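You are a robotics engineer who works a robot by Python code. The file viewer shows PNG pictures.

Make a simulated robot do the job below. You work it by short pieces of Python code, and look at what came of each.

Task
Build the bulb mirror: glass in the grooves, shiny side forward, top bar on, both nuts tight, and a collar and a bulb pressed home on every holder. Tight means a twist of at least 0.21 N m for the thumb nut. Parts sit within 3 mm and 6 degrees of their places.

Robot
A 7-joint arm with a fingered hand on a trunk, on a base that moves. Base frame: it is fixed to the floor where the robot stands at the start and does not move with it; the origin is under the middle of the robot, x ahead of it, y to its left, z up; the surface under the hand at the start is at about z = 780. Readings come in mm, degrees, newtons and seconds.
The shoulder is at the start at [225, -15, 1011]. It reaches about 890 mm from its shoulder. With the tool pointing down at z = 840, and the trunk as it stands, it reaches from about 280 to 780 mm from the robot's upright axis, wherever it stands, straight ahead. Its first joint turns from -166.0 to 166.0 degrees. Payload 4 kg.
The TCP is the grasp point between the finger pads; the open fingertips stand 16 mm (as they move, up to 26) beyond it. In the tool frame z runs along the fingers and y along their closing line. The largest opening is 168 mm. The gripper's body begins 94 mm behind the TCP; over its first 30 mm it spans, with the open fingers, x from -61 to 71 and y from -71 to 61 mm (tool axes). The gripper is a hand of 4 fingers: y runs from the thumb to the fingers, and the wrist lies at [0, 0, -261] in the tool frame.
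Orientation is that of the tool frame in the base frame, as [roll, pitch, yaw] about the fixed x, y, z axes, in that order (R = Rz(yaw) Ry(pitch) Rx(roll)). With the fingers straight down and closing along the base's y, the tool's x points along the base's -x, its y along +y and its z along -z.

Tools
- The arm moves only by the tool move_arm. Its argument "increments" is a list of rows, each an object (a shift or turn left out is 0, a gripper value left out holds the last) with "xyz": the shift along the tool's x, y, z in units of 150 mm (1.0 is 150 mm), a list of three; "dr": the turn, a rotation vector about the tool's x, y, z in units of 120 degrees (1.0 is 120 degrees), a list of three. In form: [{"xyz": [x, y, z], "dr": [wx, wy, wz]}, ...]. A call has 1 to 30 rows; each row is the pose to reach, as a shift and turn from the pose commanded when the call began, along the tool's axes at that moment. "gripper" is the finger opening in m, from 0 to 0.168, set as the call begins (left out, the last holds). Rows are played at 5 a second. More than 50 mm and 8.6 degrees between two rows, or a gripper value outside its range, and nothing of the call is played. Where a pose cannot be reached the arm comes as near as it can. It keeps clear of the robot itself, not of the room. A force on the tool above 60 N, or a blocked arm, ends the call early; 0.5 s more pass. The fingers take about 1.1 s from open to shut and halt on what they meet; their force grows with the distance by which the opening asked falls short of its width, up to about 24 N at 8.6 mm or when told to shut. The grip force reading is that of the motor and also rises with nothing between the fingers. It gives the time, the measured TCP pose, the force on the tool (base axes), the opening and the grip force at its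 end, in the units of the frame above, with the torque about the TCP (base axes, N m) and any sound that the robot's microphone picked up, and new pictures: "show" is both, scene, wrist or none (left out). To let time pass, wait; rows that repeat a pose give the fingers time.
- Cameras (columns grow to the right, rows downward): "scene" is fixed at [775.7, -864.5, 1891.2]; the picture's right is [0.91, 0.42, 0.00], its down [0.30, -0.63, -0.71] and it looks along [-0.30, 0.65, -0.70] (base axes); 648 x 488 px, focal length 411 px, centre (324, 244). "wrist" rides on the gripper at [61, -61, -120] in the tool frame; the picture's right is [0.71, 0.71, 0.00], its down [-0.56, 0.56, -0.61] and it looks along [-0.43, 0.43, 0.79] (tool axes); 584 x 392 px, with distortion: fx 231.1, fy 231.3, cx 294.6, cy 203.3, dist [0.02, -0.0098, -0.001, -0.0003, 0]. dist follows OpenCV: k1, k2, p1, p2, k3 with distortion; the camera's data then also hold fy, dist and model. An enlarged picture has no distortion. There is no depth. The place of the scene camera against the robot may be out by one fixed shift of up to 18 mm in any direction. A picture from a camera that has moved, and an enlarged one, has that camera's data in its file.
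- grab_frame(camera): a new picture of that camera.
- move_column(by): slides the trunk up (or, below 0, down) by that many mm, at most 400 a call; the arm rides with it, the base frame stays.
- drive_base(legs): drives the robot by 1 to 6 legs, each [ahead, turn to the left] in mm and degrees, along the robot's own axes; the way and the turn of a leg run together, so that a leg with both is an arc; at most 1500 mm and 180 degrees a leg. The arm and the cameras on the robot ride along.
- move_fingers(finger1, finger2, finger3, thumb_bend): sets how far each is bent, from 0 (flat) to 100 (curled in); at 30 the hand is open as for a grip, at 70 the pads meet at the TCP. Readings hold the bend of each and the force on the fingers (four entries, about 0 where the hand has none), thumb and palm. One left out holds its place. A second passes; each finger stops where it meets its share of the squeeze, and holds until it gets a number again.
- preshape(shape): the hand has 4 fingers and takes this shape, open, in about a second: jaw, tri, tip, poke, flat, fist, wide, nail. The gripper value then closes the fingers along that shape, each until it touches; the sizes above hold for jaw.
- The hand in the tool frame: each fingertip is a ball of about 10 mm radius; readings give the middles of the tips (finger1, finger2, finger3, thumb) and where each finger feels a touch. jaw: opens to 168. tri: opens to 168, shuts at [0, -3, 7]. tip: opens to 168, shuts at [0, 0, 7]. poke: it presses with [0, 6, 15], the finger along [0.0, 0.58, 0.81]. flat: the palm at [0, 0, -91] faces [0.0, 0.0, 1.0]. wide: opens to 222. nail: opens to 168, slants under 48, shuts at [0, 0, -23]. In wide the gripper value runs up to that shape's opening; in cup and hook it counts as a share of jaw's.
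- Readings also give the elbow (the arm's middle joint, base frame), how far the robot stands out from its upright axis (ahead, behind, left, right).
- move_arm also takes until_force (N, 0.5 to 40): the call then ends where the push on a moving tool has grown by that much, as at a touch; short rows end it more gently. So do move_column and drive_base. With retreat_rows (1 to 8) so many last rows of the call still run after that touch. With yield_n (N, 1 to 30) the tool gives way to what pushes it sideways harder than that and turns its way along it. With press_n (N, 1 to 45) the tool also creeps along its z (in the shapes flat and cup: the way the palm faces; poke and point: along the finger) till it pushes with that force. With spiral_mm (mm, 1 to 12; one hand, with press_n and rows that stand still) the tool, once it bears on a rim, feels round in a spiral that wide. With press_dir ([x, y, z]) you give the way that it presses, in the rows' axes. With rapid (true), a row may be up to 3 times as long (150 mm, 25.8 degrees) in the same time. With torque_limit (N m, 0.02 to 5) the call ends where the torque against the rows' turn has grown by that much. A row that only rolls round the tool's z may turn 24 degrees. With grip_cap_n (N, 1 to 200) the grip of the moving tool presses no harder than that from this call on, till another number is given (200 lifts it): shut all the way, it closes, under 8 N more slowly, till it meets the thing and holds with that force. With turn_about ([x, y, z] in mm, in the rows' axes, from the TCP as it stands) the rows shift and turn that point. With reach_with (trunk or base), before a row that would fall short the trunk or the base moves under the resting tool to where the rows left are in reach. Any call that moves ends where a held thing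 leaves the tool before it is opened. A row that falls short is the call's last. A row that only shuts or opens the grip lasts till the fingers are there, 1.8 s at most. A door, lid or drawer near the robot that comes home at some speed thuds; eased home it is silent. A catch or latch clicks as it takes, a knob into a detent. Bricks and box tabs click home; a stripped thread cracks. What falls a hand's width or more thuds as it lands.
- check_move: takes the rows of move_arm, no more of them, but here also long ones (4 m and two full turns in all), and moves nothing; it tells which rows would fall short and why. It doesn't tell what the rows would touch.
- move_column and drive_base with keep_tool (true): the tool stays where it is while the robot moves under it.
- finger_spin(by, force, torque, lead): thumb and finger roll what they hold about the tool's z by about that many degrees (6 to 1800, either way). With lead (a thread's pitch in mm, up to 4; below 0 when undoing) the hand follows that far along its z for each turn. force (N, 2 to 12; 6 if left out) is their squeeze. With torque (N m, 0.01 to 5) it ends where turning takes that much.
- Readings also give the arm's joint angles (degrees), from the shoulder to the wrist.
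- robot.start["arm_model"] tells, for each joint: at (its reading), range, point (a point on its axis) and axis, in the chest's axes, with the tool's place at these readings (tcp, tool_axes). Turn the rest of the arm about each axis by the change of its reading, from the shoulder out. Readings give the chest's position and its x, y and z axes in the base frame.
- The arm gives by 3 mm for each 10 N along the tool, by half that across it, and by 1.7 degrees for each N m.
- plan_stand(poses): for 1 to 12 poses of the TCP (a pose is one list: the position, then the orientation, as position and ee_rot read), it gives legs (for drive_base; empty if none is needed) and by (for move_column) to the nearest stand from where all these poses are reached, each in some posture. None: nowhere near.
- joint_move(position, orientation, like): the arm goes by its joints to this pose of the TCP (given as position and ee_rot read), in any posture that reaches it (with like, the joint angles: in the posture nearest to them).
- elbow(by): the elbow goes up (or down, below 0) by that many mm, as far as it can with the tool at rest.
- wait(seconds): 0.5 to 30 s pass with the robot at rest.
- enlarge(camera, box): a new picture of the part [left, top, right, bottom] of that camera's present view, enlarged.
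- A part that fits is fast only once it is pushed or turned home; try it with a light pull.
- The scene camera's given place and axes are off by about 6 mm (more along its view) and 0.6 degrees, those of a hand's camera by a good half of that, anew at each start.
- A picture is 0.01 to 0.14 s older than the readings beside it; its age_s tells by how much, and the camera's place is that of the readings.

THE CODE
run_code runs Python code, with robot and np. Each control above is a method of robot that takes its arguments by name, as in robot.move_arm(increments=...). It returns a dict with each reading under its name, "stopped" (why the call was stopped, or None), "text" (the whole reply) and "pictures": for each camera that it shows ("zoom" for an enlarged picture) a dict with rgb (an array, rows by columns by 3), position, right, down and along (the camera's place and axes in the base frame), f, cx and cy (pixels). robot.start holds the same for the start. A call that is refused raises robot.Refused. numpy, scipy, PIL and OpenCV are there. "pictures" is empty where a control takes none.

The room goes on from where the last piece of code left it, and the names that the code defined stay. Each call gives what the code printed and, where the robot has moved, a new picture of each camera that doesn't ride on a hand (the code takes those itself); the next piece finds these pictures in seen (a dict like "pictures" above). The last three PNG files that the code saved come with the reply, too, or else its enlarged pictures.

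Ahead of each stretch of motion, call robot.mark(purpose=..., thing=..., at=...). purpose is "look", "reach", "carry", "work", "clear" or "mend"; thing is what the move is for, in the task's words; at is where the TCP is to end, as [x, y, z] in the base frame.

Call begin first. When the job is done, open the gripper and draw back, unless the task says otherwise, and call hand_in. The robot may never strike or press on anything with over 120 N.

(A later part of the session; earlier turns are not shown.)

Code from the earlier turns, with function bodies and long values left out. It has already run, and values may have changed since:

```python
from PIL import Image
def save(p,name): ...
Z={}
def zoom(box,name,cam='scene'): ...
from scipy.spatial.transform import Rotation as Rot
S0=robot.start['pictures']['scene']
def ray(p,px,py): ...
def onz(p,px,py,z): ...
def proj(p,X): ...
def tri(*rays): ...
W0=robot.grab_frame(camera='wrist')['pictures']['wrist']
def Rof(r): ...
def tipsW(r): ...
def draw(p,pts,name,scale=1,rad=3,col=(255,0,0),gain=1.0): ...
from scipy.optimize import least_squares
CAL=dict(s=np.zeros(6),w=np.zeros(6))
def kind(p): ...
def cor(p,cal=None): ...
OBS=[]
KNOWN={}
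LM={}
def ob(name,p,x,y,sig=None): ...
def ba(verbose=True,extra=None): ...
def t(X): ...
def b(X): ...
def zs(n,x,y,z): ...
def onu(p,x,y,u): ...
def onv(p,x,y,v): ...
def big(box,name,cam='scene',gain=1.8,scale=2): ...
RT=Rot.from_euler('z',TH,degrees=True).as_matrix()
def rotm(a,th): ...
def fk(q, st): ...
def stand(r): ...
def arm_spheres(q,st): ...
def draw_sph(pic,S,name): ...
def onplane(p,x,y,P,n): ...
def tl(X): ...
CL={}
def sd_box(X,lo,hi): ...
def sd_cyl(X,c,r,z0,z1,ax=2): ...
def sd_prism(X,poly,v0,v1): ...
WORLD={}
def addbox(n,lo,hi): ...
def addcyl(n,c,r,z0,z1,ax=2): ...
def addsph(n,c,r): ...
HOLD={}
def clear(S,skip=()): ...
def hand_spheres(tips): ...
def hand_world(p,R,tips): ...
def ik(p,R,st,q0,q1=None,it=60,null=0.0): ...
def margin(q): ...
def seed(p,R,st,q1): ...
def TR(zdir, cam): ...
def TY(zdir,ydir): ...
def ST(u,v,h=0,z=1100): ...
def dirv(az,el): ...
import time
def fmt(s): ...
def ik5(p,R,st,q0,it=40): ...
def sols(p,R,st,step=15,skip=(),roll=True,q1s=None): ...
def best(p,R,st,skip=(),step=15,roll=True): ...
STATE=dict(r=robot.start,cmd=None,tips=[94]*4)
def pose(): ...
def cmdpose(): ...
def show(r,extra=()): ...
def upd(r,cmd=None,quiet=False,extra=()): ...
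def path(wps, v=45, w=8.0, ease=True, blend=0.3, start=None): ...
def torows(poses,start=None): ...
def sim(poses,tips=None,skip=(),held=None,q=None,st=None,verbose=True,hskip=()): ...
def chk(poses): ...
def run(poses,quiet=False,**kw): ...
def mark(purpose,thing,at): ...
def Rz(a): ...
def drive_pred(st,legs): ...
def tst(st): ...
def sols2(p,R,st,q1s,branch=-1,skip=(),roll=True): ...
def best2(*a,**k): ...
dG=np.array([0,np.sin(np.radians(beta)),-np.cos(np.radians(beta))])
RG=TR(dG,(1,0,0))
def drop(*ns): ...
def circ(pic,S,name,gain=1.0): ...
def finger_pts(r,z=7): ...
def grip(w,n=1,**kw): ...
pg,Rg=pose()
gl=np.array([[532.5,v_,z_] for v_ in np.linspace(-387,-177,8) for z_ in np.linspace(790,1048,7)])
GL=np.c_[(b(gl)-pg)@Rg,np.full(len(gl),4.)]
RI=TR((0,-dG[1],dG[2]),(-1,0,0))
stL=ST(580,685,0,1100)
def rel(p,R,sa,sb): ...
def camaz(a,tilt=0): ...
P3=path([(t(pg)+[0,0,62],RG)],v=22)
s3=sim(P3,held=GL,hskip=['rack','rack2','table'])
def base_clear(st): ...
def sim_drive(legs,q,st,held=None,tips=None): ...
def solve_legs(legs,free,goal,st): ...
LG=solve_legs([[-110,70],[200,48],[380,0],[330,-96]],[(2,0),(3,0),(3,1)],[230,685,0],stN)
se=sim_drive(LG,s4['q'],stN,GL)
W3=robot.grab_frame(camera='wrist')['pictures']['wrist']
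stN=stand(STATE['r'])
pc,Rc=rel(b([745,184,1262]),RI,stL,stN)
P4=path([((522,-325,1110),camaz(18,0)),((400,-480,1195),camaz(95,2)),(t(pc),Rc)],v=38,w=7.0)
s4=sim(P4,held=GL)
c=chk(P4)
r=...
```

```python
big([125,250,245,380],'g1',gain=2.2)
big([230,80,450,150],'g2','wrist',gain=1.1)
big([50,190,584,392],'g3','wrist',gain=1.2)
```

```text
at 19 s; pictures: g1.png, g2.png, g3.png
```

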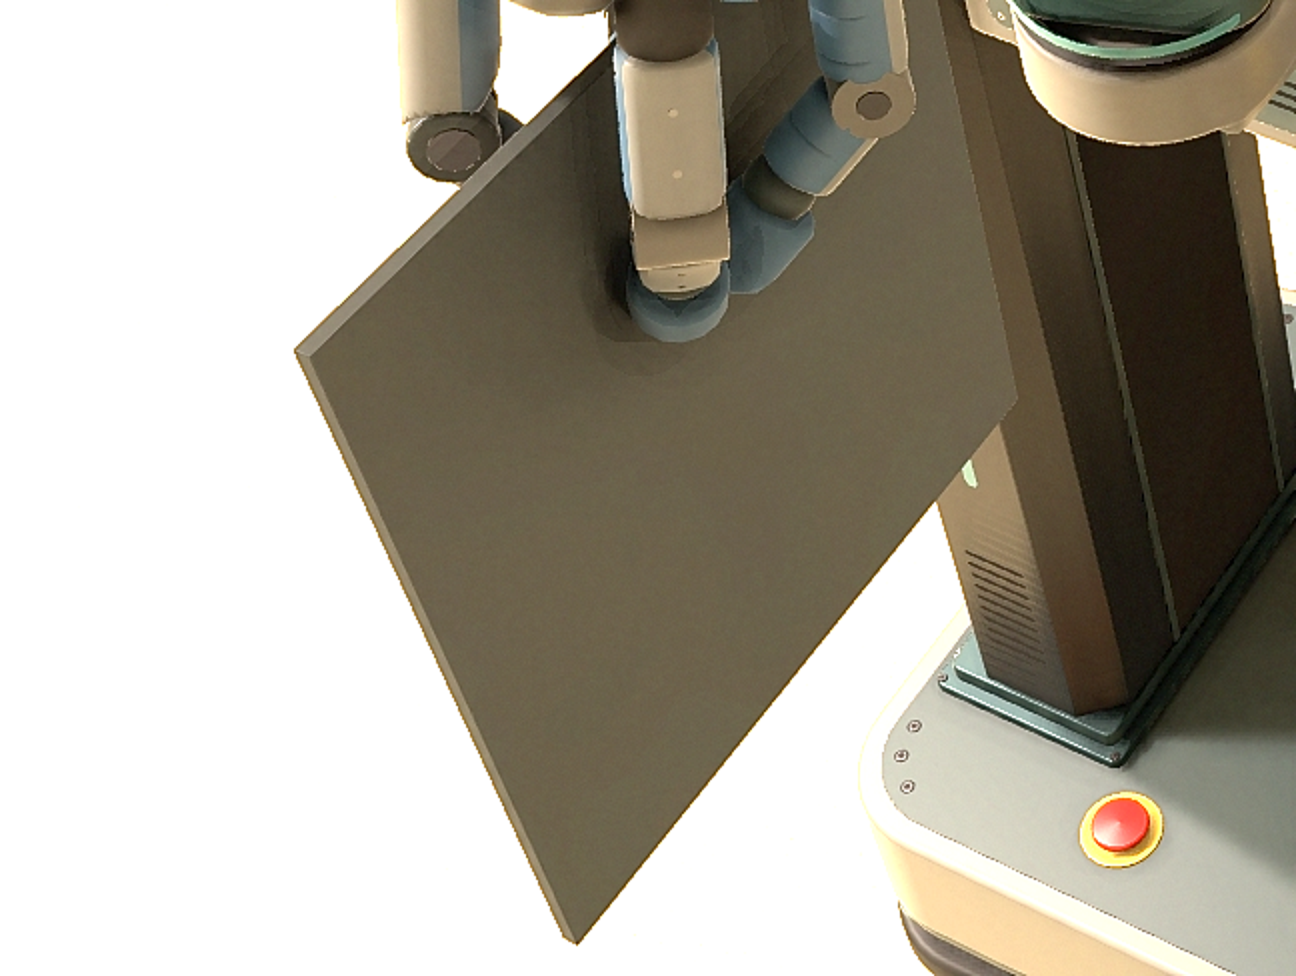

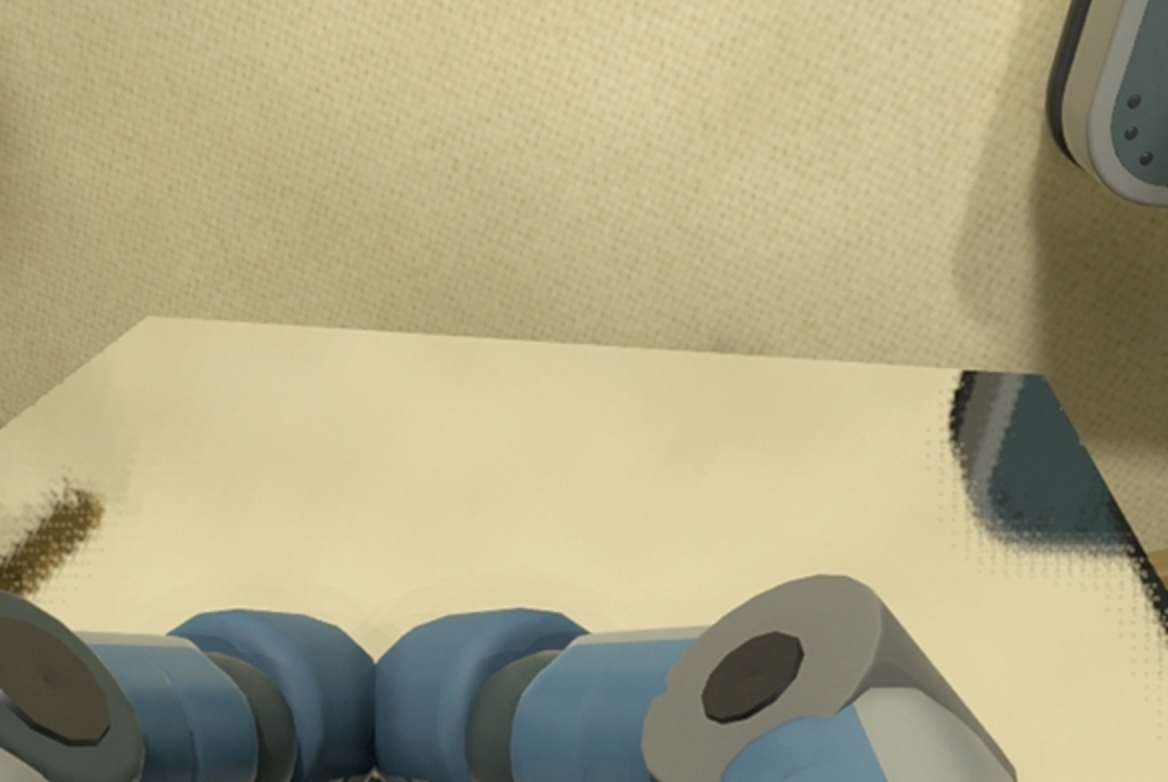

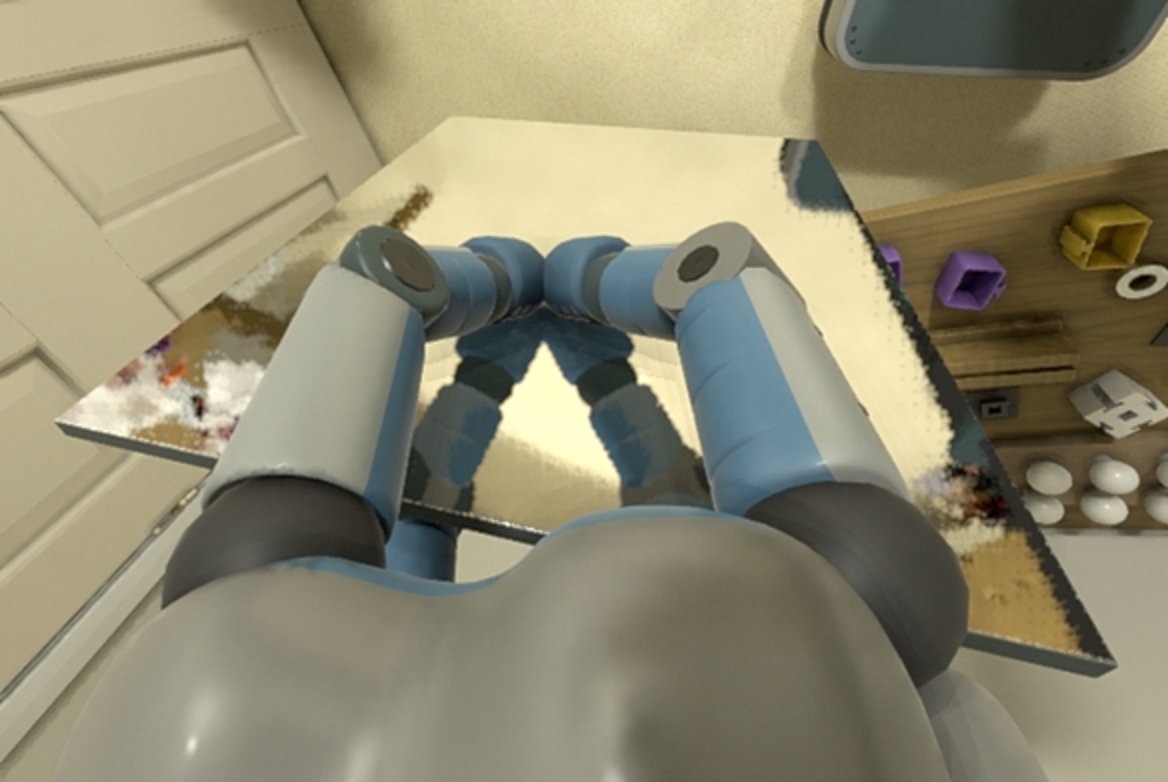

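```python
ob('gTOf',Z['g3'],55,421);ob('gTOf',Z['g1'],294,351);ob('gTOb',Z['g3'],68,435);ob('gTOb',Z['g1'],310,357);ob('gBOf',Z['g2'],147,316,0.3);ob('gBOf',Z['g1'],563,937)
names=ba()
# glass frame: x = toward the back face, y = toward the robot side (+v when placed), z up, origin bottom middle
def gcorner(code,W,H,Tk): return np.array([Tk/2*(1 if code[2]=='b' else -1),W/2*(1 if code[1]=='I' else -1),H*(code[0]=='T')])
def fit_glass(obs,p,R,fix=None):
    Rn=RI.T@RT
    def f(x):
        W,H,Tk=fix or x[6:9];Q=Rn@Rot.from_rotvec(x[3:6]).as_matrix();res=[]
        for code,pic,uv in obs:
            X=p+R@(x[:3]+Q@gcorner(code,W,H,Tk));res.append((proj(cor(pic),X)-uv)/(pic['f']/(411 if kind(pic)=='s' else 231)))
        tipc=np.array([0,0,6.]);res.append([((tipc-x[:3])@Q[:,0])/0.8*0.4])
        if fix is None: res.append([(Tk-5)*0.5])
        return np.concatenate(res)
    x0=np.r_[Rn@[0,0,-193],0,0,0,210,260,5];s=least_squares(f,x0 if fix is None else x0[:6])
    print('res',np.round(s.fun,1));return s.x[:3],Rn@Rot.from_rotvec(s.x[3:6]).as_matrix(),s.x[6:],np.degrees(s.x[3:6])
p,R=pose()
go,gQ,gd,ang=fit_glass([('TOf',Z['g3'],(55,421)),('TOf',Z['g1'],(294,351)),('TOb',Z['g3'],(68,435)),('TOb',Z['g1'],(310,357)),('BOf',Z['g2'],(147,316)),('BOf',Z['g1'],(563,937)),('BOb',Z['g1'],(577,944)),('BIf',Z['g2'],(1044,374)),('BIb',Z['g1'],(1016,402)),('TIf',Z['g3'],(1117,665)),('TIb',Z['g3'],(1097,678))],p,R)
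print('size',gd,'angles',np.round(ang,2),'bottom middle rel. TCP in placed axes',go@gQ)
```

```text
cal [-0.69, 1.64, 34.87, -0.36, -0.57, -0.06] [-4.18, 0.19, 1.32, 0.41, -0.23, -0.04] rms 0.52
 bad hub3h s [742. 455.] [2.6 0.5]
res [ 0.2 -0.   0.1  1.1 -0.1  0.   0.2  1.4  0.9 -0.2 -0.6 -0.7 -0.6 -0.6 -1.   0.9 -1.6  1.3  0.8  0.4 -0.4 -0.3  0.  -0.1]
size [202.5 250.5   4.8] angles [-1.3  1.3 -0.5] bottom middle rel. TCP in placed axes [   0.1    2.3 -183.9]
at 19 s; pictures: none, as the robot has not moved
```

```python
MODELS={}  # name -> dict(x=params, fn=params->dict of points, prior=params->residuals)
def ba(verbose=True):
    from collections import Counter
    cnt=Counter(o[0] for o in OBS)
    mp=set()
    for m in MODELS.values(): mp|=set(m['fn'](m['x']).keys())
    names=[n for n in cnt if cnt[n]>1 and n not in KNOWN and n not in mp]
    for n in names:
        if n not in LM: LM[n]=tri(*[ray(cor(o[1]),*o[2]) for o in OBS if o[0]==n])[0]
    ms=list(MODELS.values());n0=12+3*len(names)
    x0=np.concatenate([CAL['s'],CAL['w']]+[LM[n] for n in names]+[m['x'] for m in ms])
    use=[o for o in OBS if o[0] in names or o[0] in KNOWN or o[0] in mp]
    groups={}
    for i,o in enumerate(use): groups.setdefault((tuple(o[1]['position']),tuple(o[1]['along']),o[1]['f'],o[1]['cx'],o[1]['cy']),[]).append(i)
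    wposes=sorted(set((k[0],k[1]) for k in groups if abs(k[0][2]-1891.2)>1));n1=len(x0);x0=np.r_[x0,np.zeros(6*len(wposes))]
    UV=np.array([o[2] for o in use]);SG=np.array([o[3] for o in use])
    def f(x):
        L={n:x[12+3*i:15+3*i] for i,n in enumerate(names)};L.update(KNOWN)
        pri=[];k=n0
        for m in ms:
            xx=x[k:k+len(m['x'])];k+=len(xx);L.update(m['fn'](xx))
            if m.get('prior'):pri.append(np.atleast_1d(m['prior'](xx)))
        E=np.zeros((len(use),2))
        for key,idx in groups.items():
            cal=dict(s=x[:6],w=x[6:12])
            if (key[0],key[1]) in wposes: j=wposes.index((key[0],key[1]));cal['w']=x[6:12]+x[n1+6*j:n1+6*j+6]
            E[idx]=proj(cor(use[idx[0]][1],cal),np.array([L[use[i][0]] for i in idx]))
        E=(E-UV)/SG[:,None]
        return np.concatenate([x[:3]/[12,12,18],x[3:6]/0.45,x[6:9]/3,x[9:12]/0.3,E.ravel(),(x[n1:].reshape(-1,6)/[.5,.5,.5,.07,.07,.07]).ravel()]+pri)
    s=least_squares(f,x0,loss='soft_l1',f_scale=2,max_nfev=40)
    CAL['s']=s.x[:6];CAL['w']=s.x[6:12]
    for i,n in enumerate(names): LM[n]=s.x[12+3*i:15+3*i]
    k=n0
    for m in ms: m['x']=s.x[k:k+len(m['x'])];k+=len(m['x'])
    rr=s.fun[12:12+2*len(use)].reshape(-1,2)
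    if verbose:
        print('cal',np.round(CAL['s'],2).tolist(),np.round(CAL['w'],2).tolist(),'rms',rr.std().round(2))
        for (n,p,uv,sg),e in zip(use,rr):
            if np.linalg.norm(e)>2.5: print(' bad',n,kind(p),uv,e)
    return names
drop('gTOf','gTOb','gBOf','hub3h')
pH,RH=pose();Rn=RI.T@RT
CODES=[a+b_+c_ for a in 'TB' for b_ in 'IO' for c_ in 'fb']
def gfn(x):
    W,H=x[:2];Q=Rn@Rot.from_rotvec(x[5:8]).as_matrix();o={'gh'+c_:pH+RH@(x[2:5]+Q@gcorner(c_,W,H,5)) for c_ in CODES}
    Q2=RT@Rot.from_rotvec([0,x[11],x[12]]).as_matrix()
    o.update({'gr'+c_:b(x[8:11])+Q2@gcorner(c_,W,H,5) for c_ in CODES});return o
def gpr(x):
    Q=Rn@Rot.from_rotvec(x[5:8]).as_matrix();return [((np.array([0,0,6.])-x[2:5])@Q[:,0])/0.6,(x[10]-790)/4,x[11]/0.015,x[12]/0.01]
MODELS['glass']=dict(x=np.r_[210,260,go,np.radians(ang),533,-280,790,0,0],fn=gfn,prior=gpr)
for c_,pic,uv in [('TOf','g3',(55,421)),('TOf','g1',(294,351)),('TOb','g3',(68,435)),('TOb','g1',(310,357)),('BOf','g2',(147,316)),('BOf','g1',(563,937)),('BOb','g1',(577,944)),('BIf','g2',(1044,374)),('BIb','g1',(1016,402)),('TIf','g3',(1117,665)),('TIb','g3',(1097,678))]: ob('gh'+c_,Z[pic],*uv,0.6 if pic=='g3' else 0.3)
for c_,uv in [('BOf',(527,950)),('BOb',(542,951)),('BIf',(513,510)),('TOf',(613,502)),('TOb',(629,502)),('TIf',(584,46)),('TIb',(599,46))]: ob('gr'+c_,Z['b2'],*uv,0.3)
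t0=time.time();names=ba();print(time.time()-t0)
x=MODELS['glass']['x'];print('size',x[:2],'ang',np.round(np.degrees(x[5:8]),2),'origin',x[2:5]@(Rn@Rot.from_rotvec(x[5:8]).as_matrix()),'rack',x[8:11])
for n in names: print(n,t(LM[n]))
```

```text
cal [-1.64, 9.96, 32.82, -0.01, -0.54, -0.17] [-3.69, -0.08, -0.85, 0.26, -0.23, 0.02] rms 0.58
 bad t1_1 s [433. 701.] [ 1.1 -2.9]
10.288412809371948
size [209.  256.1] ang [-1.   1.4 -0.1] origin [   0.9    2.5 -189.2] rack [ 532.3 -286.5  796.9]
c1 [383.  -69.6 793.7]
c2 [ 456.8 -101.5  792.7]
c3 [ 461.5 -167.   792. ]
cardTR [ 607.8  -47.2 1042. ]
barR [399.3  53.  827.8]
barL [405.1 315.9 832.1]
cardBR [456.  -47.5 788.5]
hR3 [ 720.7   50.4 1042.6]
hR2 [720.5  50.3 963.2]
nut1 [ 480.6 -417.2  793.6]
c4 [ 564.9 -481.1  789.8]
hL2 [718.2 290.4 967.3]
sp1h [ 629.  -274.8  794. ]
sp2h [ 628.7 -346.9  823.8]
sp1a [ 601.5 -250.7  784.8]
sp1b [ 604.2 -302.6  784.3]
sp2a [ 601.5 -322.2  784.5]
sp2b [ 602.9 -373.7  783.2]
at 19 s; pictures: none, as the robot has not moved
```

```python
x=MODELS['glass']['x'];gQ=Rn@Rot.from_rotvec(x[5:8]).as_matrix();go=x[2:5].copy()
GL=np.array([np.r_[go+gQ@[0,v_,z_],4] for v_ in np.linspace(-105,105,8) for z_ in np.linspace(0,258,7)])
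stN=stand(STATE['r']);qN=STATE['r']['joint angles']
LG=solve_legs([[-150,70],[200,46],[380,0],[330,-94]],[(2,0),(3,0),(3,1)],[230,690,0],stN);print(LG)
se=sim_drive(LG,qN,stN,GL);sim_drive([[300,0]],qN,se,GL)
for i in range(1,5): sim_drive(LG[:i],qN,stN,GL)
```

```text
[[-150.0, 70.0], [200.0, 46.0], [382.4, 0.0], [324.2, -94.3]]
drive end [ 230.   689.9   -0.  1091.5] base 36 arm (171.6, 'bar', 2) hand (192.2, 'studR', 27) held (23.6, 'card', 14)
drive end [ 530.   689.9   -0.  1091.5] base 51 arm (87.9, 'card', 2) hand (164.5, 'studL', 14) held (21.7, 'card', 49)
drive end [  -0.3  -87.6   48.3 1091.5] base 124 arm (189.8, 'table', 0) hand (325.5, 'card', 13) held (242.4, 'rack2', 14)
drive end [  62.1   96.8   94.3 1091.5] base 61 arm (171.6, 'bar', 2) hand (192.2, 'studR', 27) held (23.6, 'card', 14)
drive end [  33.5  478.2   94.3 1091.5] base 61 arm (171.6, 'bar', 2) hand (192.2, 'studR', 27) held (23.6, 'card', 14)
drive end [ 230.   689.9   -0.  1091.5] base 36 arm (171.6, 'bar', 2) hand (192.2, 'studR', 27) held (23.6, 'card', 14)
at 19 s; pictures: none, as the robot has not moved
```

```python
r=upd(robot.move_column(by=13))
r=upd(robot.drive_base(legs=LG));print(tst(stand(r)),r['fingertips'])
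W5=robot.grab_frame(camera='wrist')['pictures']['wrist'];Z['W5']=W5;draw(W5,[],'W5',scale=2,gain=1.0)
```

```text
t=20.4 stop: None | tcp [ 104.2 -580.  1274. ] z [-0.096, -0.24, -0.966] y [0.909, 0.374, -0.183] | F [ 0.4  0.6 -4.6] T [-0.04, -0.02, 0.03] | w 8.7 gf 24.2 [24.0, 24.2, 26.4, 0.1, 28.6, 0.1] | q [92, -20, 4, 58, -19, 104, -99] cz 1103.4
    touch : [[7.6, 4.8, 5.7], [3.3, 8.5, 6.4], [-9.5, -4.5, 5.7], [-4.5, -6.8, 6.4]]
t=35.6 stop: stopped in leg 4: the robot was blocked (base on something outside, ahead, 0.03 m up); the commanded pose is now the measured one | tcp [ 594.1  489.6 1274.1] z [0.223, -0.13, -0.966] y [-0.227, 0.957, -0.181] | F [-0.7  0.5 -5.1] T [0.02, -0.01, -0.01] | w 8.3 gf 24.3 [22.5, 23.1, 26.3, 0.1, 28.7, 0.0] | q [92, -20, 4, 58, -18, 104, -100] cz 1101.9
    touch : [[7.9, 4.4, 5.1], [3.4, 8.5, 5.9], [-9.2, -3.6, 6.0], [-3.9, -6.8, 5.3]]
    stops so far : 1
    stopped in leg 4 : the robot was blocked (base on something outside, ahead, 0.03 m up); the commanded pose is now the measured one
[  78.4  602.2   59.4 1101.9] [[12.3, -0.1, 5.1], [0.6, 13.6, 5.7], [-12.8, 0.2, 5.6], [-0.2, -11.7, 6.1]]
at 36 s; pictures: scene, W5.png
```

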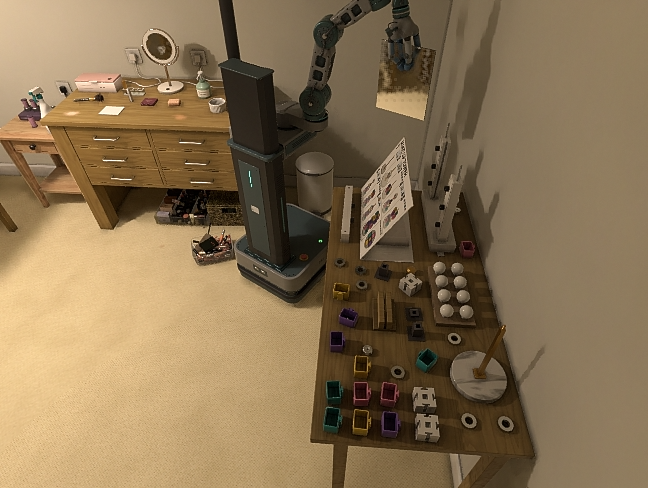

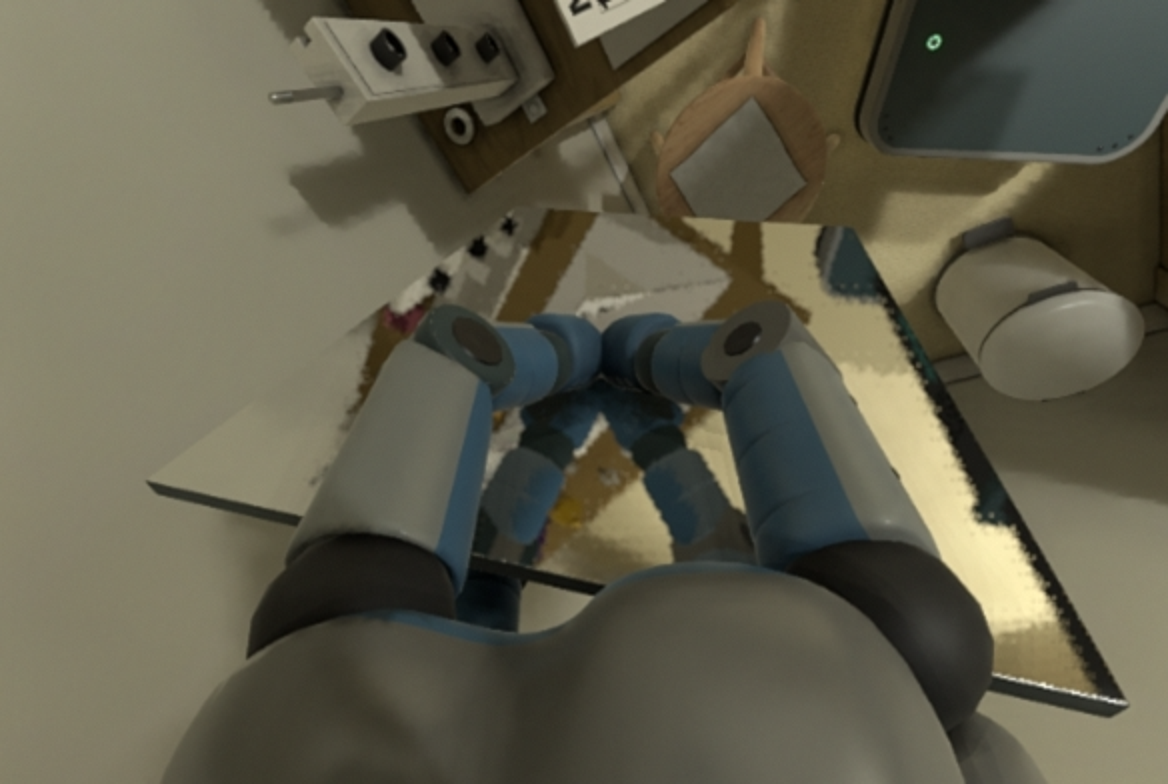

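```python
big([300,0,470,114],'st1','wrist',gain=1.4)
big([120,0,330,141],'st2','wrist',gain=1.4)
a=np.asarray(W0['rgb'])[130:230,370:450];Image.fromarray(np.clip(a*1.3,0,255).astype(np.uint8)).resize((640,800),Image.BICUBIC).save('st0.png')
```

```text
at 36 s; pictures: st1.png, st2.png, st0.png
```

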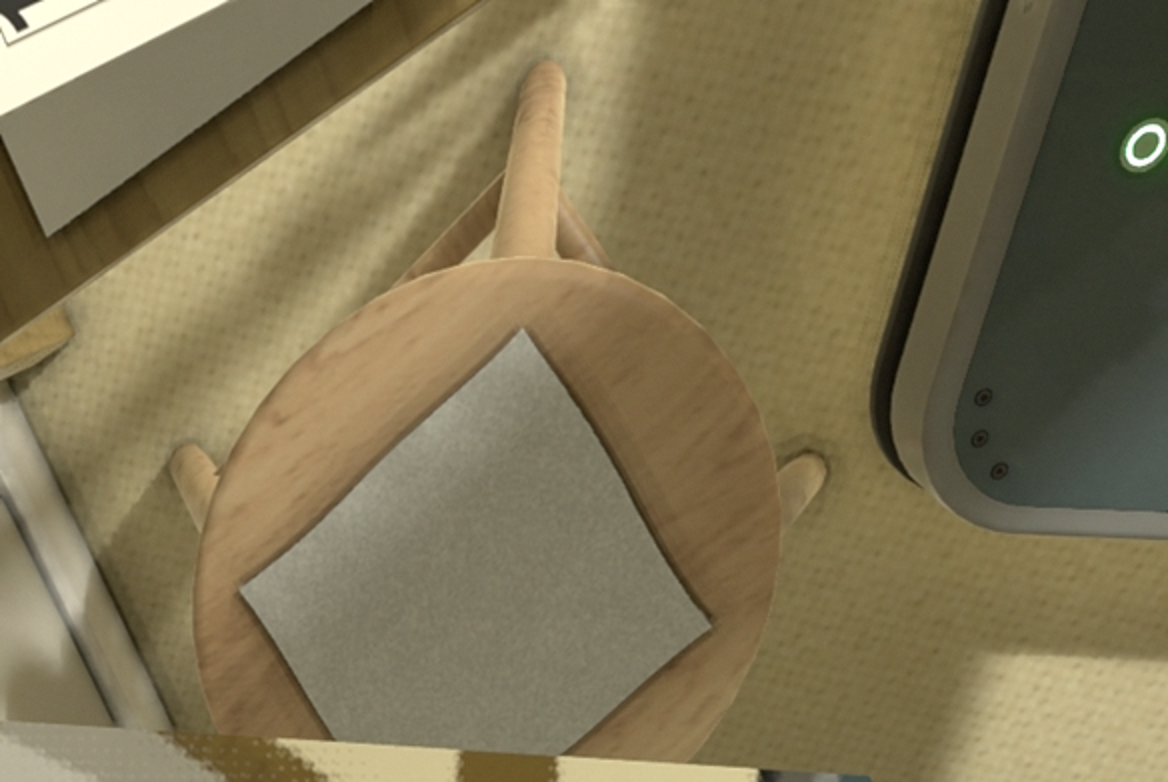

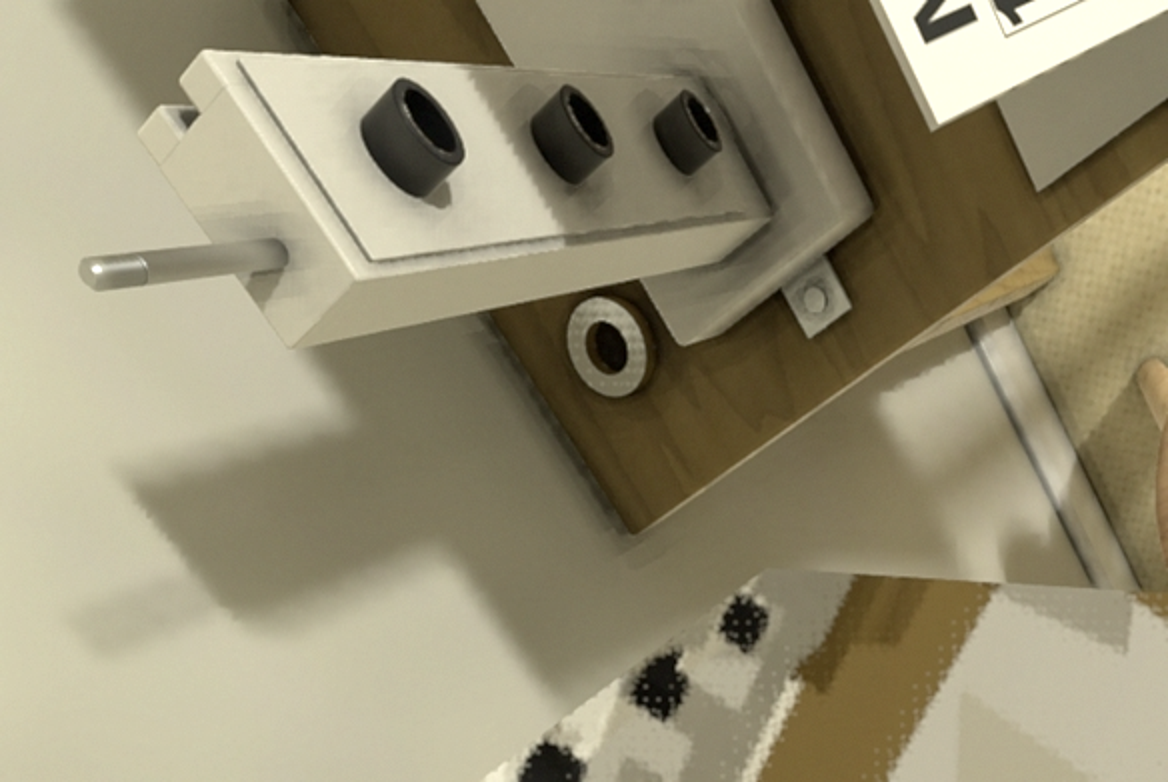

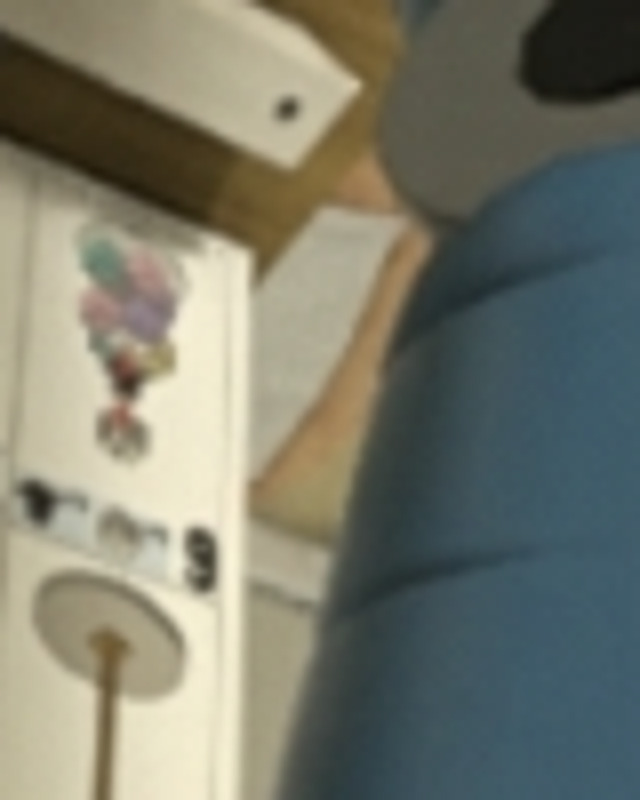

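```python
X,e=tri(ray(cor(W0),419.8,156.6),ray(cor(Z['st1']),712,627));print('cloth corner',t(X),e)
zs_=t(X)[2]
print('cloth',[zs('st1',*q,zs_) for q in [(522,328),(239,590),(712,627)]])
print('seat',[zs('st1',*q,zs_-3) for q in [(520,257),(195,600),(779,520),(700,745)]])
print('feet',[zs('st1',*q,10) for q in [(546,80),(190,463),(808,468)]])
print('table leg',zs('st1',70,325,0),'skirting',zs('st1',20,400,0),zs('st1',170,725,0))
print('base corner',zs('st1',872,400,40))
print('bin',[t(onz(cor(W5),*q,10)) for q in [(483,118),(505,110)]])
big([405,112,465,262],'fr0',gain=1.8,scale=2)
big([418,115,472,175],'fr1',gain=1.8,scale=2)
big([430,158,474,200],'fr2',gain=1.8,scale=2)
```

```text
cloth corner [505.3 663.7 432.7] [0.8, 0.8]
cloth [array([542.8, 494.9, 432.7]), array([710.3, 535.5, 432.7]), array([504.6, 664.1, 432.7])]
seat [array([534.3, 467.8, 429.7]), array([734.2, 529.1, 429.7]), array([463.8, 631.3, 429.7]), array([526. , 719.2, 429.7])]
feet [array([493.8, 404.3,  10. ]), array([788.4, 486.7,  10. ]), array([413.1, 697.2,  10. ])]
table leg [829.2 364.1   0. ] skirting [885.8 386.6   0. ] [888.1 650.3   0. ]
base corner [371.5 670.8  40. ]
bin [array([ 204.7, 1058.6,   10. ]), array([ 119. , 1059.1,   10. ])]
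at 36 s; pictures: fr0.png, fr1.png, fr2.png
```

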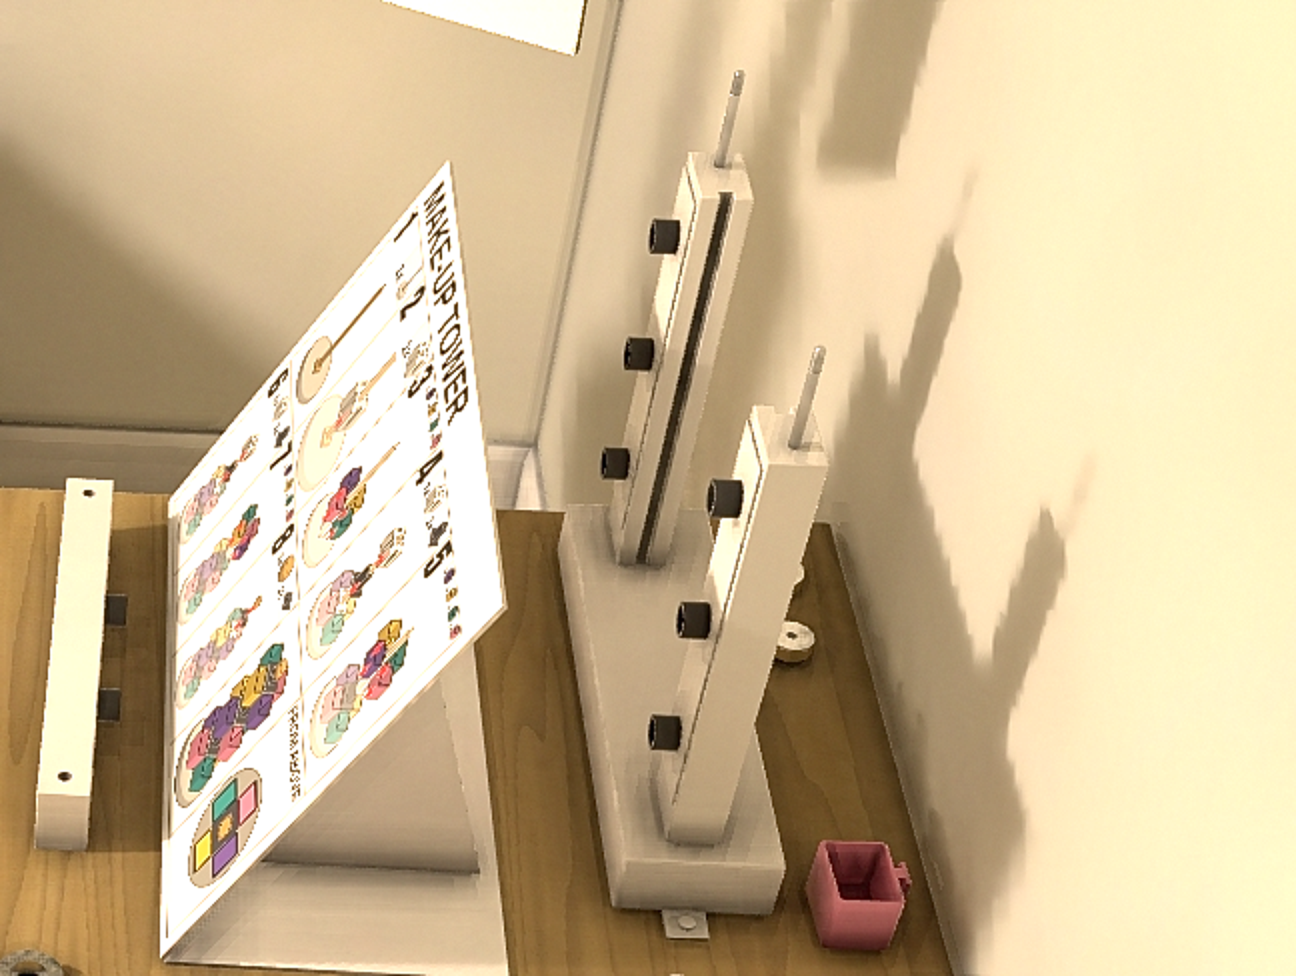

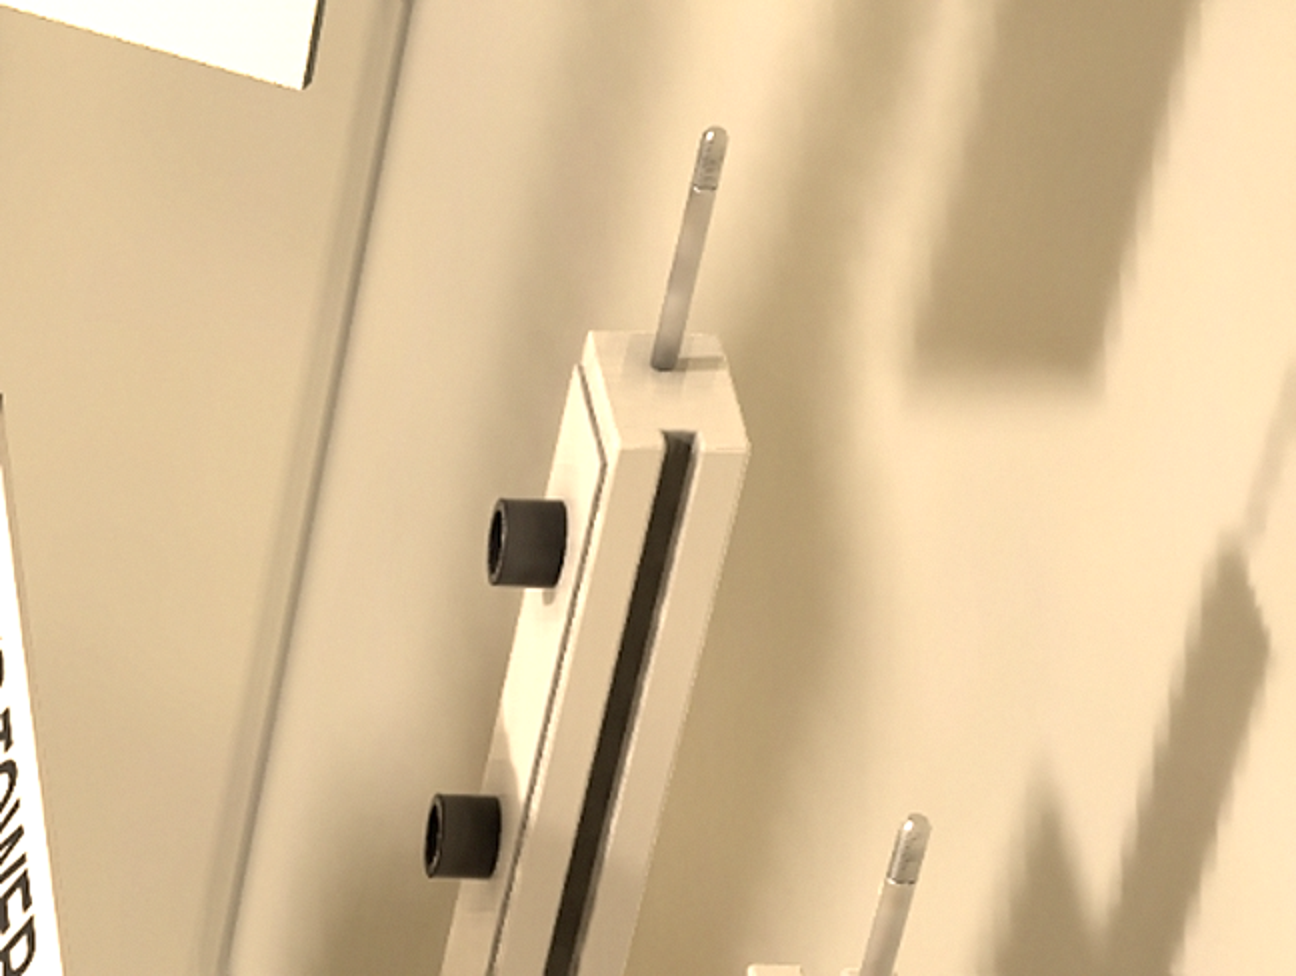

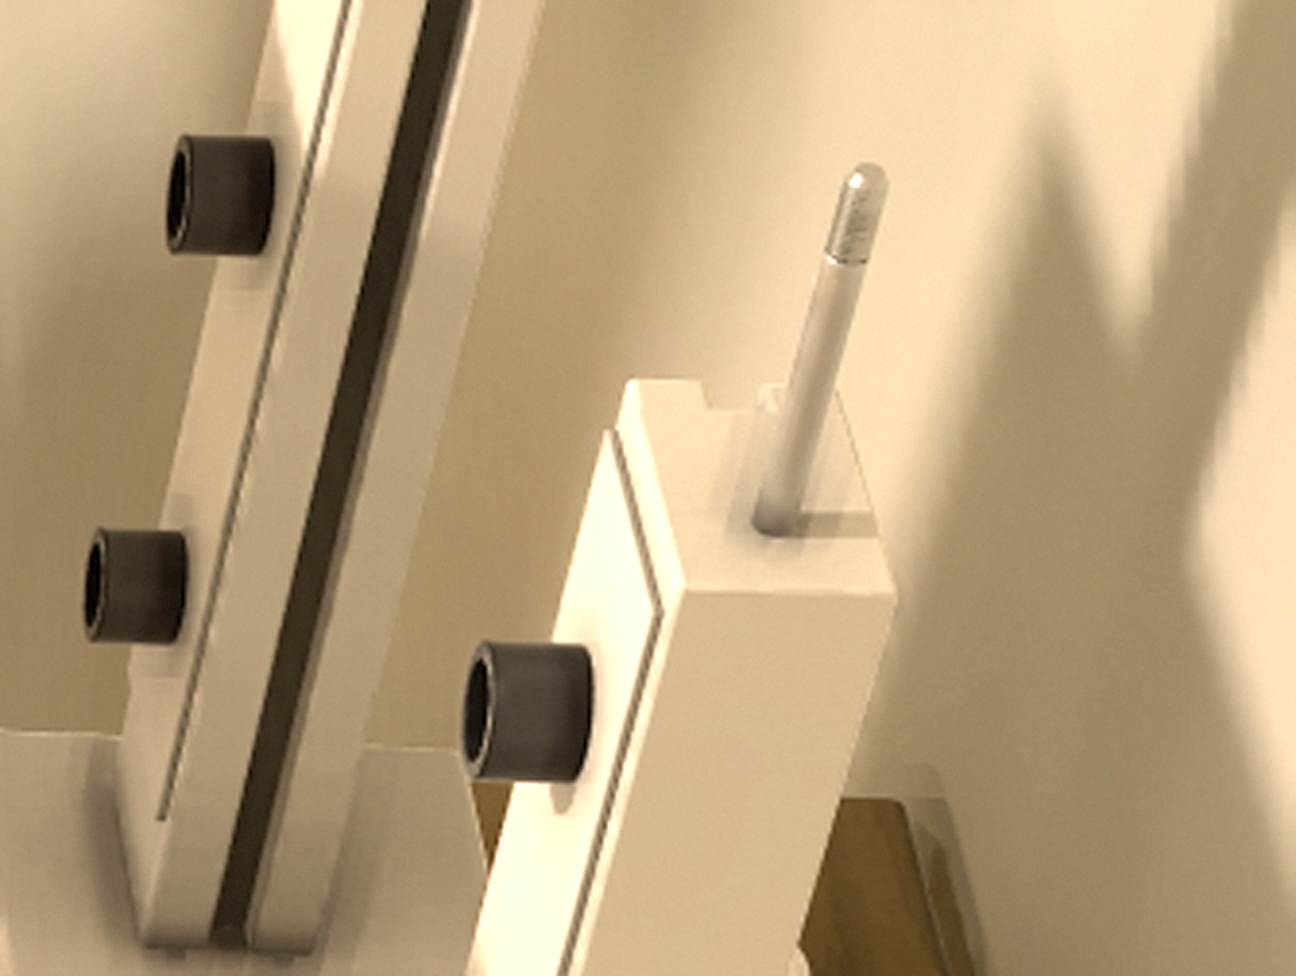

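```python
FN=['u','v','z','yaw','gap','out','dep','sv','sh','hv','hu','hz3','hz2','hz1','gd']
def ffn(x):
    P=dict(zip(FN,x));Q=RT@Rz(P['yaw']);o=b(x[:3]);out={}
    for s_,sg in (('L',1),('R',-1)):
        for a,ua in (('f',-1),('r',1)):
            out['p%s%si'%(s_,a)]=o+Q@[ua*P['dep']/2,sg*P['gap'],0];out['p%s%so'%(s_,a)]=o+Q@[ua*P['dep']/2,sg*P['out'],0]
        out['sf'+s_]=o+Q@[0,sg*P['sv'],0];out['st'+s_]=o+Q@[0,sg*P['sv'],P['sh']]
        out['gb'+s_]=o+Q@[0,sg*(P['gap']+P['gd']),0]
        for i in (1,2,3): out['h%s%d'%(s_,i)]=o+Q@[-P['hu'],sg*P['hv'],P['hz%d'%i]]
    return out
MODELS['frame']=dict(x=np.array([753,180,1078,0,101,151,30,135,56,125,33,-35,-115,-195,8.]),fn=ffn)
for n in ('hR3','hR2','hL2'): LM.pop(n,None)
OBS[:]=[o for o in OBS if not(o[0] in('hR3','hR2','hL2') and kind(o[1])=='s')]
for n,(w,zn,s) in dict(stL=((95,273),'fr1',(714,139)),sfL=((279,254),'fr1',(665,363)),pLfo=((358,279),'fr1',(590,331)),pLro=((292,349),'fr1',(718,334)),pLfi=((204,50),'fr1',(620,449)),pLri=((138,132),'fr1',(750,446)),
   hL3=((430,121),'fr1',(499,542)),hL2=((588,119),'fr1',(435,835)),hL1=((701,120),'fr2',(95,585)),cardTL=((934,128),'b3',(551,172)),tabFR=((637,533),'b3',(1142,736)),gbL=((191,110),'fr1',(680,432))).items():
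    ob(n,Z['st2'],*w,0.35);ob(n,Z[zn],*s,0.2)
for n,s in dict(stR=(868,181),sfR=(775,522),pRfo=(686,590),pRro=(895,595),pRfi=(630,380),pRri=(834,386),hR3=(479,710),gbR=(733,410)).items(): ob(n,Z['fr2'],*s,0.2)
ob('hR2',Z['b1'],1082,209,0.2);ob('hR1',Z['b1'],1029,417,0.2)
ob('cloth',W0,419.8,156.6,0.7);ob('cloth',Z['st1'],712,627)
# all collars lie at one height, on the table
def cfn(x): return {n:b([x[1+2*i],x[2+2*i],x[0]]) for i,n in enumerate(['c1','c2','c3','c4','c5','c6','c7','c8'])}
for n in ('c1','c2','c3','c4'): LM.pop(n,None)
MODELS['collars']=dict(x=np.r_[790,np.concatenate([CL['c%d'%i][:2] for i in range(1,9)])],fn=cfn)
ob('c8',Z['st2'],606,346);ob('c5',Z['a8'],437,108);ob('c6',Z['a7'],230,209);ob('c7',Z['a7'],447,227)
names=ba()
print(dict(zip(FN,np.round(MODELS['frame']['x'],1))));print(MODELS['collars']['x']);x=MODELS['glass']['x'];print('glass',x[:2],np.round(np.degrees(x[5:8]),2),x[8:11])
for n in names: print(n,t(LM[n]))
```

```text
cal [-0.64, 9.47, 30.32, -0.06, -0.57, -0.12] [-3.24, -0.28, -1.98, 0.35, -0.2, -0.12] rms 0.86
 bad hR3 w [166. 288.] [ 1.6 -3.3]
 bad hR2 w [179. 226.] [ 1.3 -2.5]
 bad hL2 w [380. 285.] [ 4.7 -0.2]
 bad t1_0 s [703. 712.] [-1.2 -3.1]
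 bad t1_1 s [433. 701.] [ 0.5 -3.5]
 bad t1_0 w [846. 517.] [-2.   1.6]
 bad gbL w [191. 110.] [-2.2  2. ]
{'u': np.float64(753.1), 'v': np.float64(179.4), 'z': np.float64(1077.5), 'yaw': np.float64(-0.3), 'gap': np.float64(101.3), 'out': np.float64(150.7), 'dep': np.float64(28.4), 'sv': np.float64(136.1), 'sh': np.float64(56.6), 'hv': np.float64(125.2), 'hu': np.float64(30.7), 'hz3': np.float64(-40.1), 'hz2': np.float64(-119.9), 'hz1': np.float64(-200.3), 'gd': np.float64(4.8)}
[ 788.5  382.3  -68.7  456.7 -100.5  461.4 -166.5  566.  -481.4  741.7 -361.3  741.6 -608.3  834.8 -609.8  847.5  322.2]
glass [210.2 257.6] [-1.1  1.5 -0. ] [ 533.1 -285.1  793.2]
cardTR [ 608.9  -45.3 1039.7]
barR [398.2  54.7 824.7]
barL [403.7 321.1 826.5]
cardBR [455.5 -46.2 785.5]
nut1 [ 481.1 -417.4  791.5]
sp1h [ 630.  -274.3  791.2]
sp2h [ 629.8 -347.   821.7]
sp1a [ 602.3 -250.   782. ]
sp1b [ 605.  -302.3  781.8]
sp2a [ 602.3 -322.1  782.1]
sp2b [ 603.8 -373.8  781. ]
cardTL [ 611.1  373.4 1042.3]
tabFR [895.6 389.  774.3]
cloth [502.8 659.4 436.7]
at 36 s; pictures: none, as the robot has not moved
```

```python
FP=dict(zip(FN,MODELS['frame']['x']));FPT={k:t(v_) for k,v_ in ffn(MODELS['frame']['x']).items()}
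def rebuild_frame():
    addbox('table',(336,-684,700),(897,390,780)); addbox('wall',(903,-2000,0),(1200,2000,2500))
    WORLD['card']=lambda X:sd_prism(X,[(453,782),(459,780),(612,1040),(607,1044)],-47,375)
    WORLD['wedge']=lambda X:sd_prism(X,[(460,780),(640,780),(579,985)],33,293)
    addbox('fbase',(711,12,780),(802,348,818));addbox('postR',(737,28,817),(768,79,1078));addbox('postL',(738,280,817),(769,331,1078))
    for s_ in 'LR':
        addcyl('stud'+s_,FPT['st'+s_][:2],3,1077,1137)
        for i in (1,2,3):
            h=FPT['h%s%d'%(s_,i)];HOLD[s_+str(i)]=h;addcyl('h%s%d'%(s_,i),h[1:],10,h[0],739,0)
rebuild_frame()
x=MODELS['collars']['x']
for i in range(8): CL['c%d'%(i+1)]=np.array([x[1+2*i],x[2+2*i],x[0]]);addcyl('c%d'%(i+1),x[1+2*i:3+2*i],19.5,780,789)
CL['nut2']=zs('b3',1085,909,790);CL['nut1']=t(LM['nut1']);print(CL['nut2'])
addbox('bar',(382,38,780),(434,340,826))
for n,(zn,x_,y_,z_) in dict(y1=('z2',142,88,820),p1=('z2',158,148,820),p2=('z2',131,204,820),y2=('z2',189,262,820),t1=('z2',124,322,820),t2=('z2',120,385,820),k1=('z2',187,325,820),y3=('z2',186,390,820),k2=('z2',253,327,820),p3=('z2',256,394,820),t3=('z2',343,248,820),pink=('b2',1207,169,820),hub1=('z2',335,340,820),hub2=('z2',342,405,820),hub3=('b2',742,455,820)).items():
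    CL[n]=zs(zn,x_,y_,z_);addcyl(n,CL[n][:2],35 if 'hub' in n else 33,780,821)
print('wall',zs('st2',628,563,780),zs('a7',625,420,780),'slot',[t(onz(cor(W3),*q,828)) for q in [(303,98),(385,101),(303,104),(385,108)]],'basket',t(onz(cor(S0),232,255,0)))
def base_clear(st):
    obs=[(396,-660,436,-620),(396,322,436,366),(398,682,428,712),(479,389,509,419),(885,-2000,1000,2000),(30,1050,300,1400)]
    s_=tst(st);Q=Rz(s_[2])[:2,:2];best=1e9
    for x0,y0,x1,y1 in obs:
        pts=np.array([[x,y] for x in np.linspace(x0,x1,5) for y in np.linspace(y0,y1,5 if y1-y0<500 else 100)])
        q=np.abs((pts-s_[:2])@Q)-[255-55,269-55];best=min(best,(np.linalg.norm(np.maximum(q,0),axis=1)+np.minimum(q.max(1),0)-55).min())
    return best
def chest_clear(st):
    pts=np.array([[x_,y_,st[3]-233+dz,0] for x_,y_ in [(153,-113),(168,-40),(172,30),(168,100),(150,178),(60,-113),(60,178),(-100,-113),(-100,178)] for dz in (0,75)]+[[-95,y_,z_,0] for y_ in (-130,0,130) for z_ in (760,)],float)
    pts[:,:3]=pts[:,:3]@Rz(st[2]).T+[st[0],st[1],0];return clear(pts)[0]
for s_ in [(240,30,0),(260,30,0),(280,30,0),(300,30,0)]:
    st=ST(*s_,1104);print(s_,'base',round(base_clear(st)),'chest',chest_clear(st))
    for gam,dz in [(0,3),(3,3),(5,3),(0,-25)]:
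        g=np.radians(gam);d=np.array([np.sin(g),0,-np.cos(g)]);pp=np.array([753,179.4,1077.5+dz])-d*(257-84)
        print('   ',gam,dz,fmt(best(b(pp),TR(d,(-1,0,0)),st,step=8)))
stN=stand(STATE['r']);qN=STATE['r']['joint angles']
LG=solve_legs([[-124,35],[-520,0],[120,-94.4]],[(1,0),(2,0),(2,1)],[160,30,0],stN);print(LG)
se=sim_drive(LG,qN,stN,GL)
```

```text
[847.2 251.9 790. ]
wall [904.4 399.6 780. ] [ 892.7 -682.4  780. ] slot [array([ 540.8, -231.2,  828. ]), array([ 543.5, -338.7,  828. ]), array([ 533. , -231.3,  828. ]), array([ 535.1, -340.7,  828. ])] basket [-311.1  685.4   -0. ]
(240, 30, 0) base 23 chest (45.0, 'bar', 4)
    0 3 -
    3 3 [-25, 10, 2, 65, -2, 111, -28] m4 (55.4, 'card')
    5 3 [-25, 9, -2, 69, -4, 108, -25] m7 (55.4, 'card')
    0 -25 [-17, -2, 3, 69, 0, 108, -26] m7 (48.3, 'card')
(260, 30, 0) base 23 chest (45.0, 'bar', 4)
    0 3 [-17, -3, 2, 64, 0, 114, -25] m1 (31.0, 'card')
    3 3 [-25, 9, -3, 70, -2, 110, -26] m5 (38.2, 'card')
    5 3 [-33, 21, -5, 72, -3, 108, -30] m7 (47.9, 'card')
    0 -25 [-17, -3, -1, 74, 0, 107, -25] m8 (31.0, 'card')
(280, 30, 0) base 23 chest (45.0, 'bar', 8)
    0 3 [-17, -5, -2, 69, 0, 113, -23] m2 (13.8, 'card')
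    3 3 [-33, 20, -6, 73, -2, 110, -31] m5 (30.6, 'card')
    5 3 [-41, 32, -7, 74, -2, 108, -34] m7 (42.6, 'card')
    0 -25 [-33, 21, -4, 77, 0, 107, -33] m8 (30.6, 'card')
(300, 30, 0) base 23 chest (28.7, 'card', 4)
    0 3 [-33, 20, -5, 72, 0, 113, -32] m2 (13.4, 'card')
    3 3 [-41, 32, -8, 75, -1, 110, -35] m5 (25.4, 'card')
    5 3 [-49, 44, -8, 76, -1, 108, -38] m7 (39.5, 'card')
    0 -25 [-41, 32, -6, 79, 0, 107, -36] m8 (25.4, 'card')
[[-124.0, 35.0], [-529.4, 0.0], [114.2, -94.4]]
drive end [ 160.    30.    -0.  1101.9] base -11 arm (158.1, 'bar', 2) hand (168.6, 'studR', 27) held (19.9, 'postR', 0)
at 36 s; pictures: none, as the robot has not moved
```

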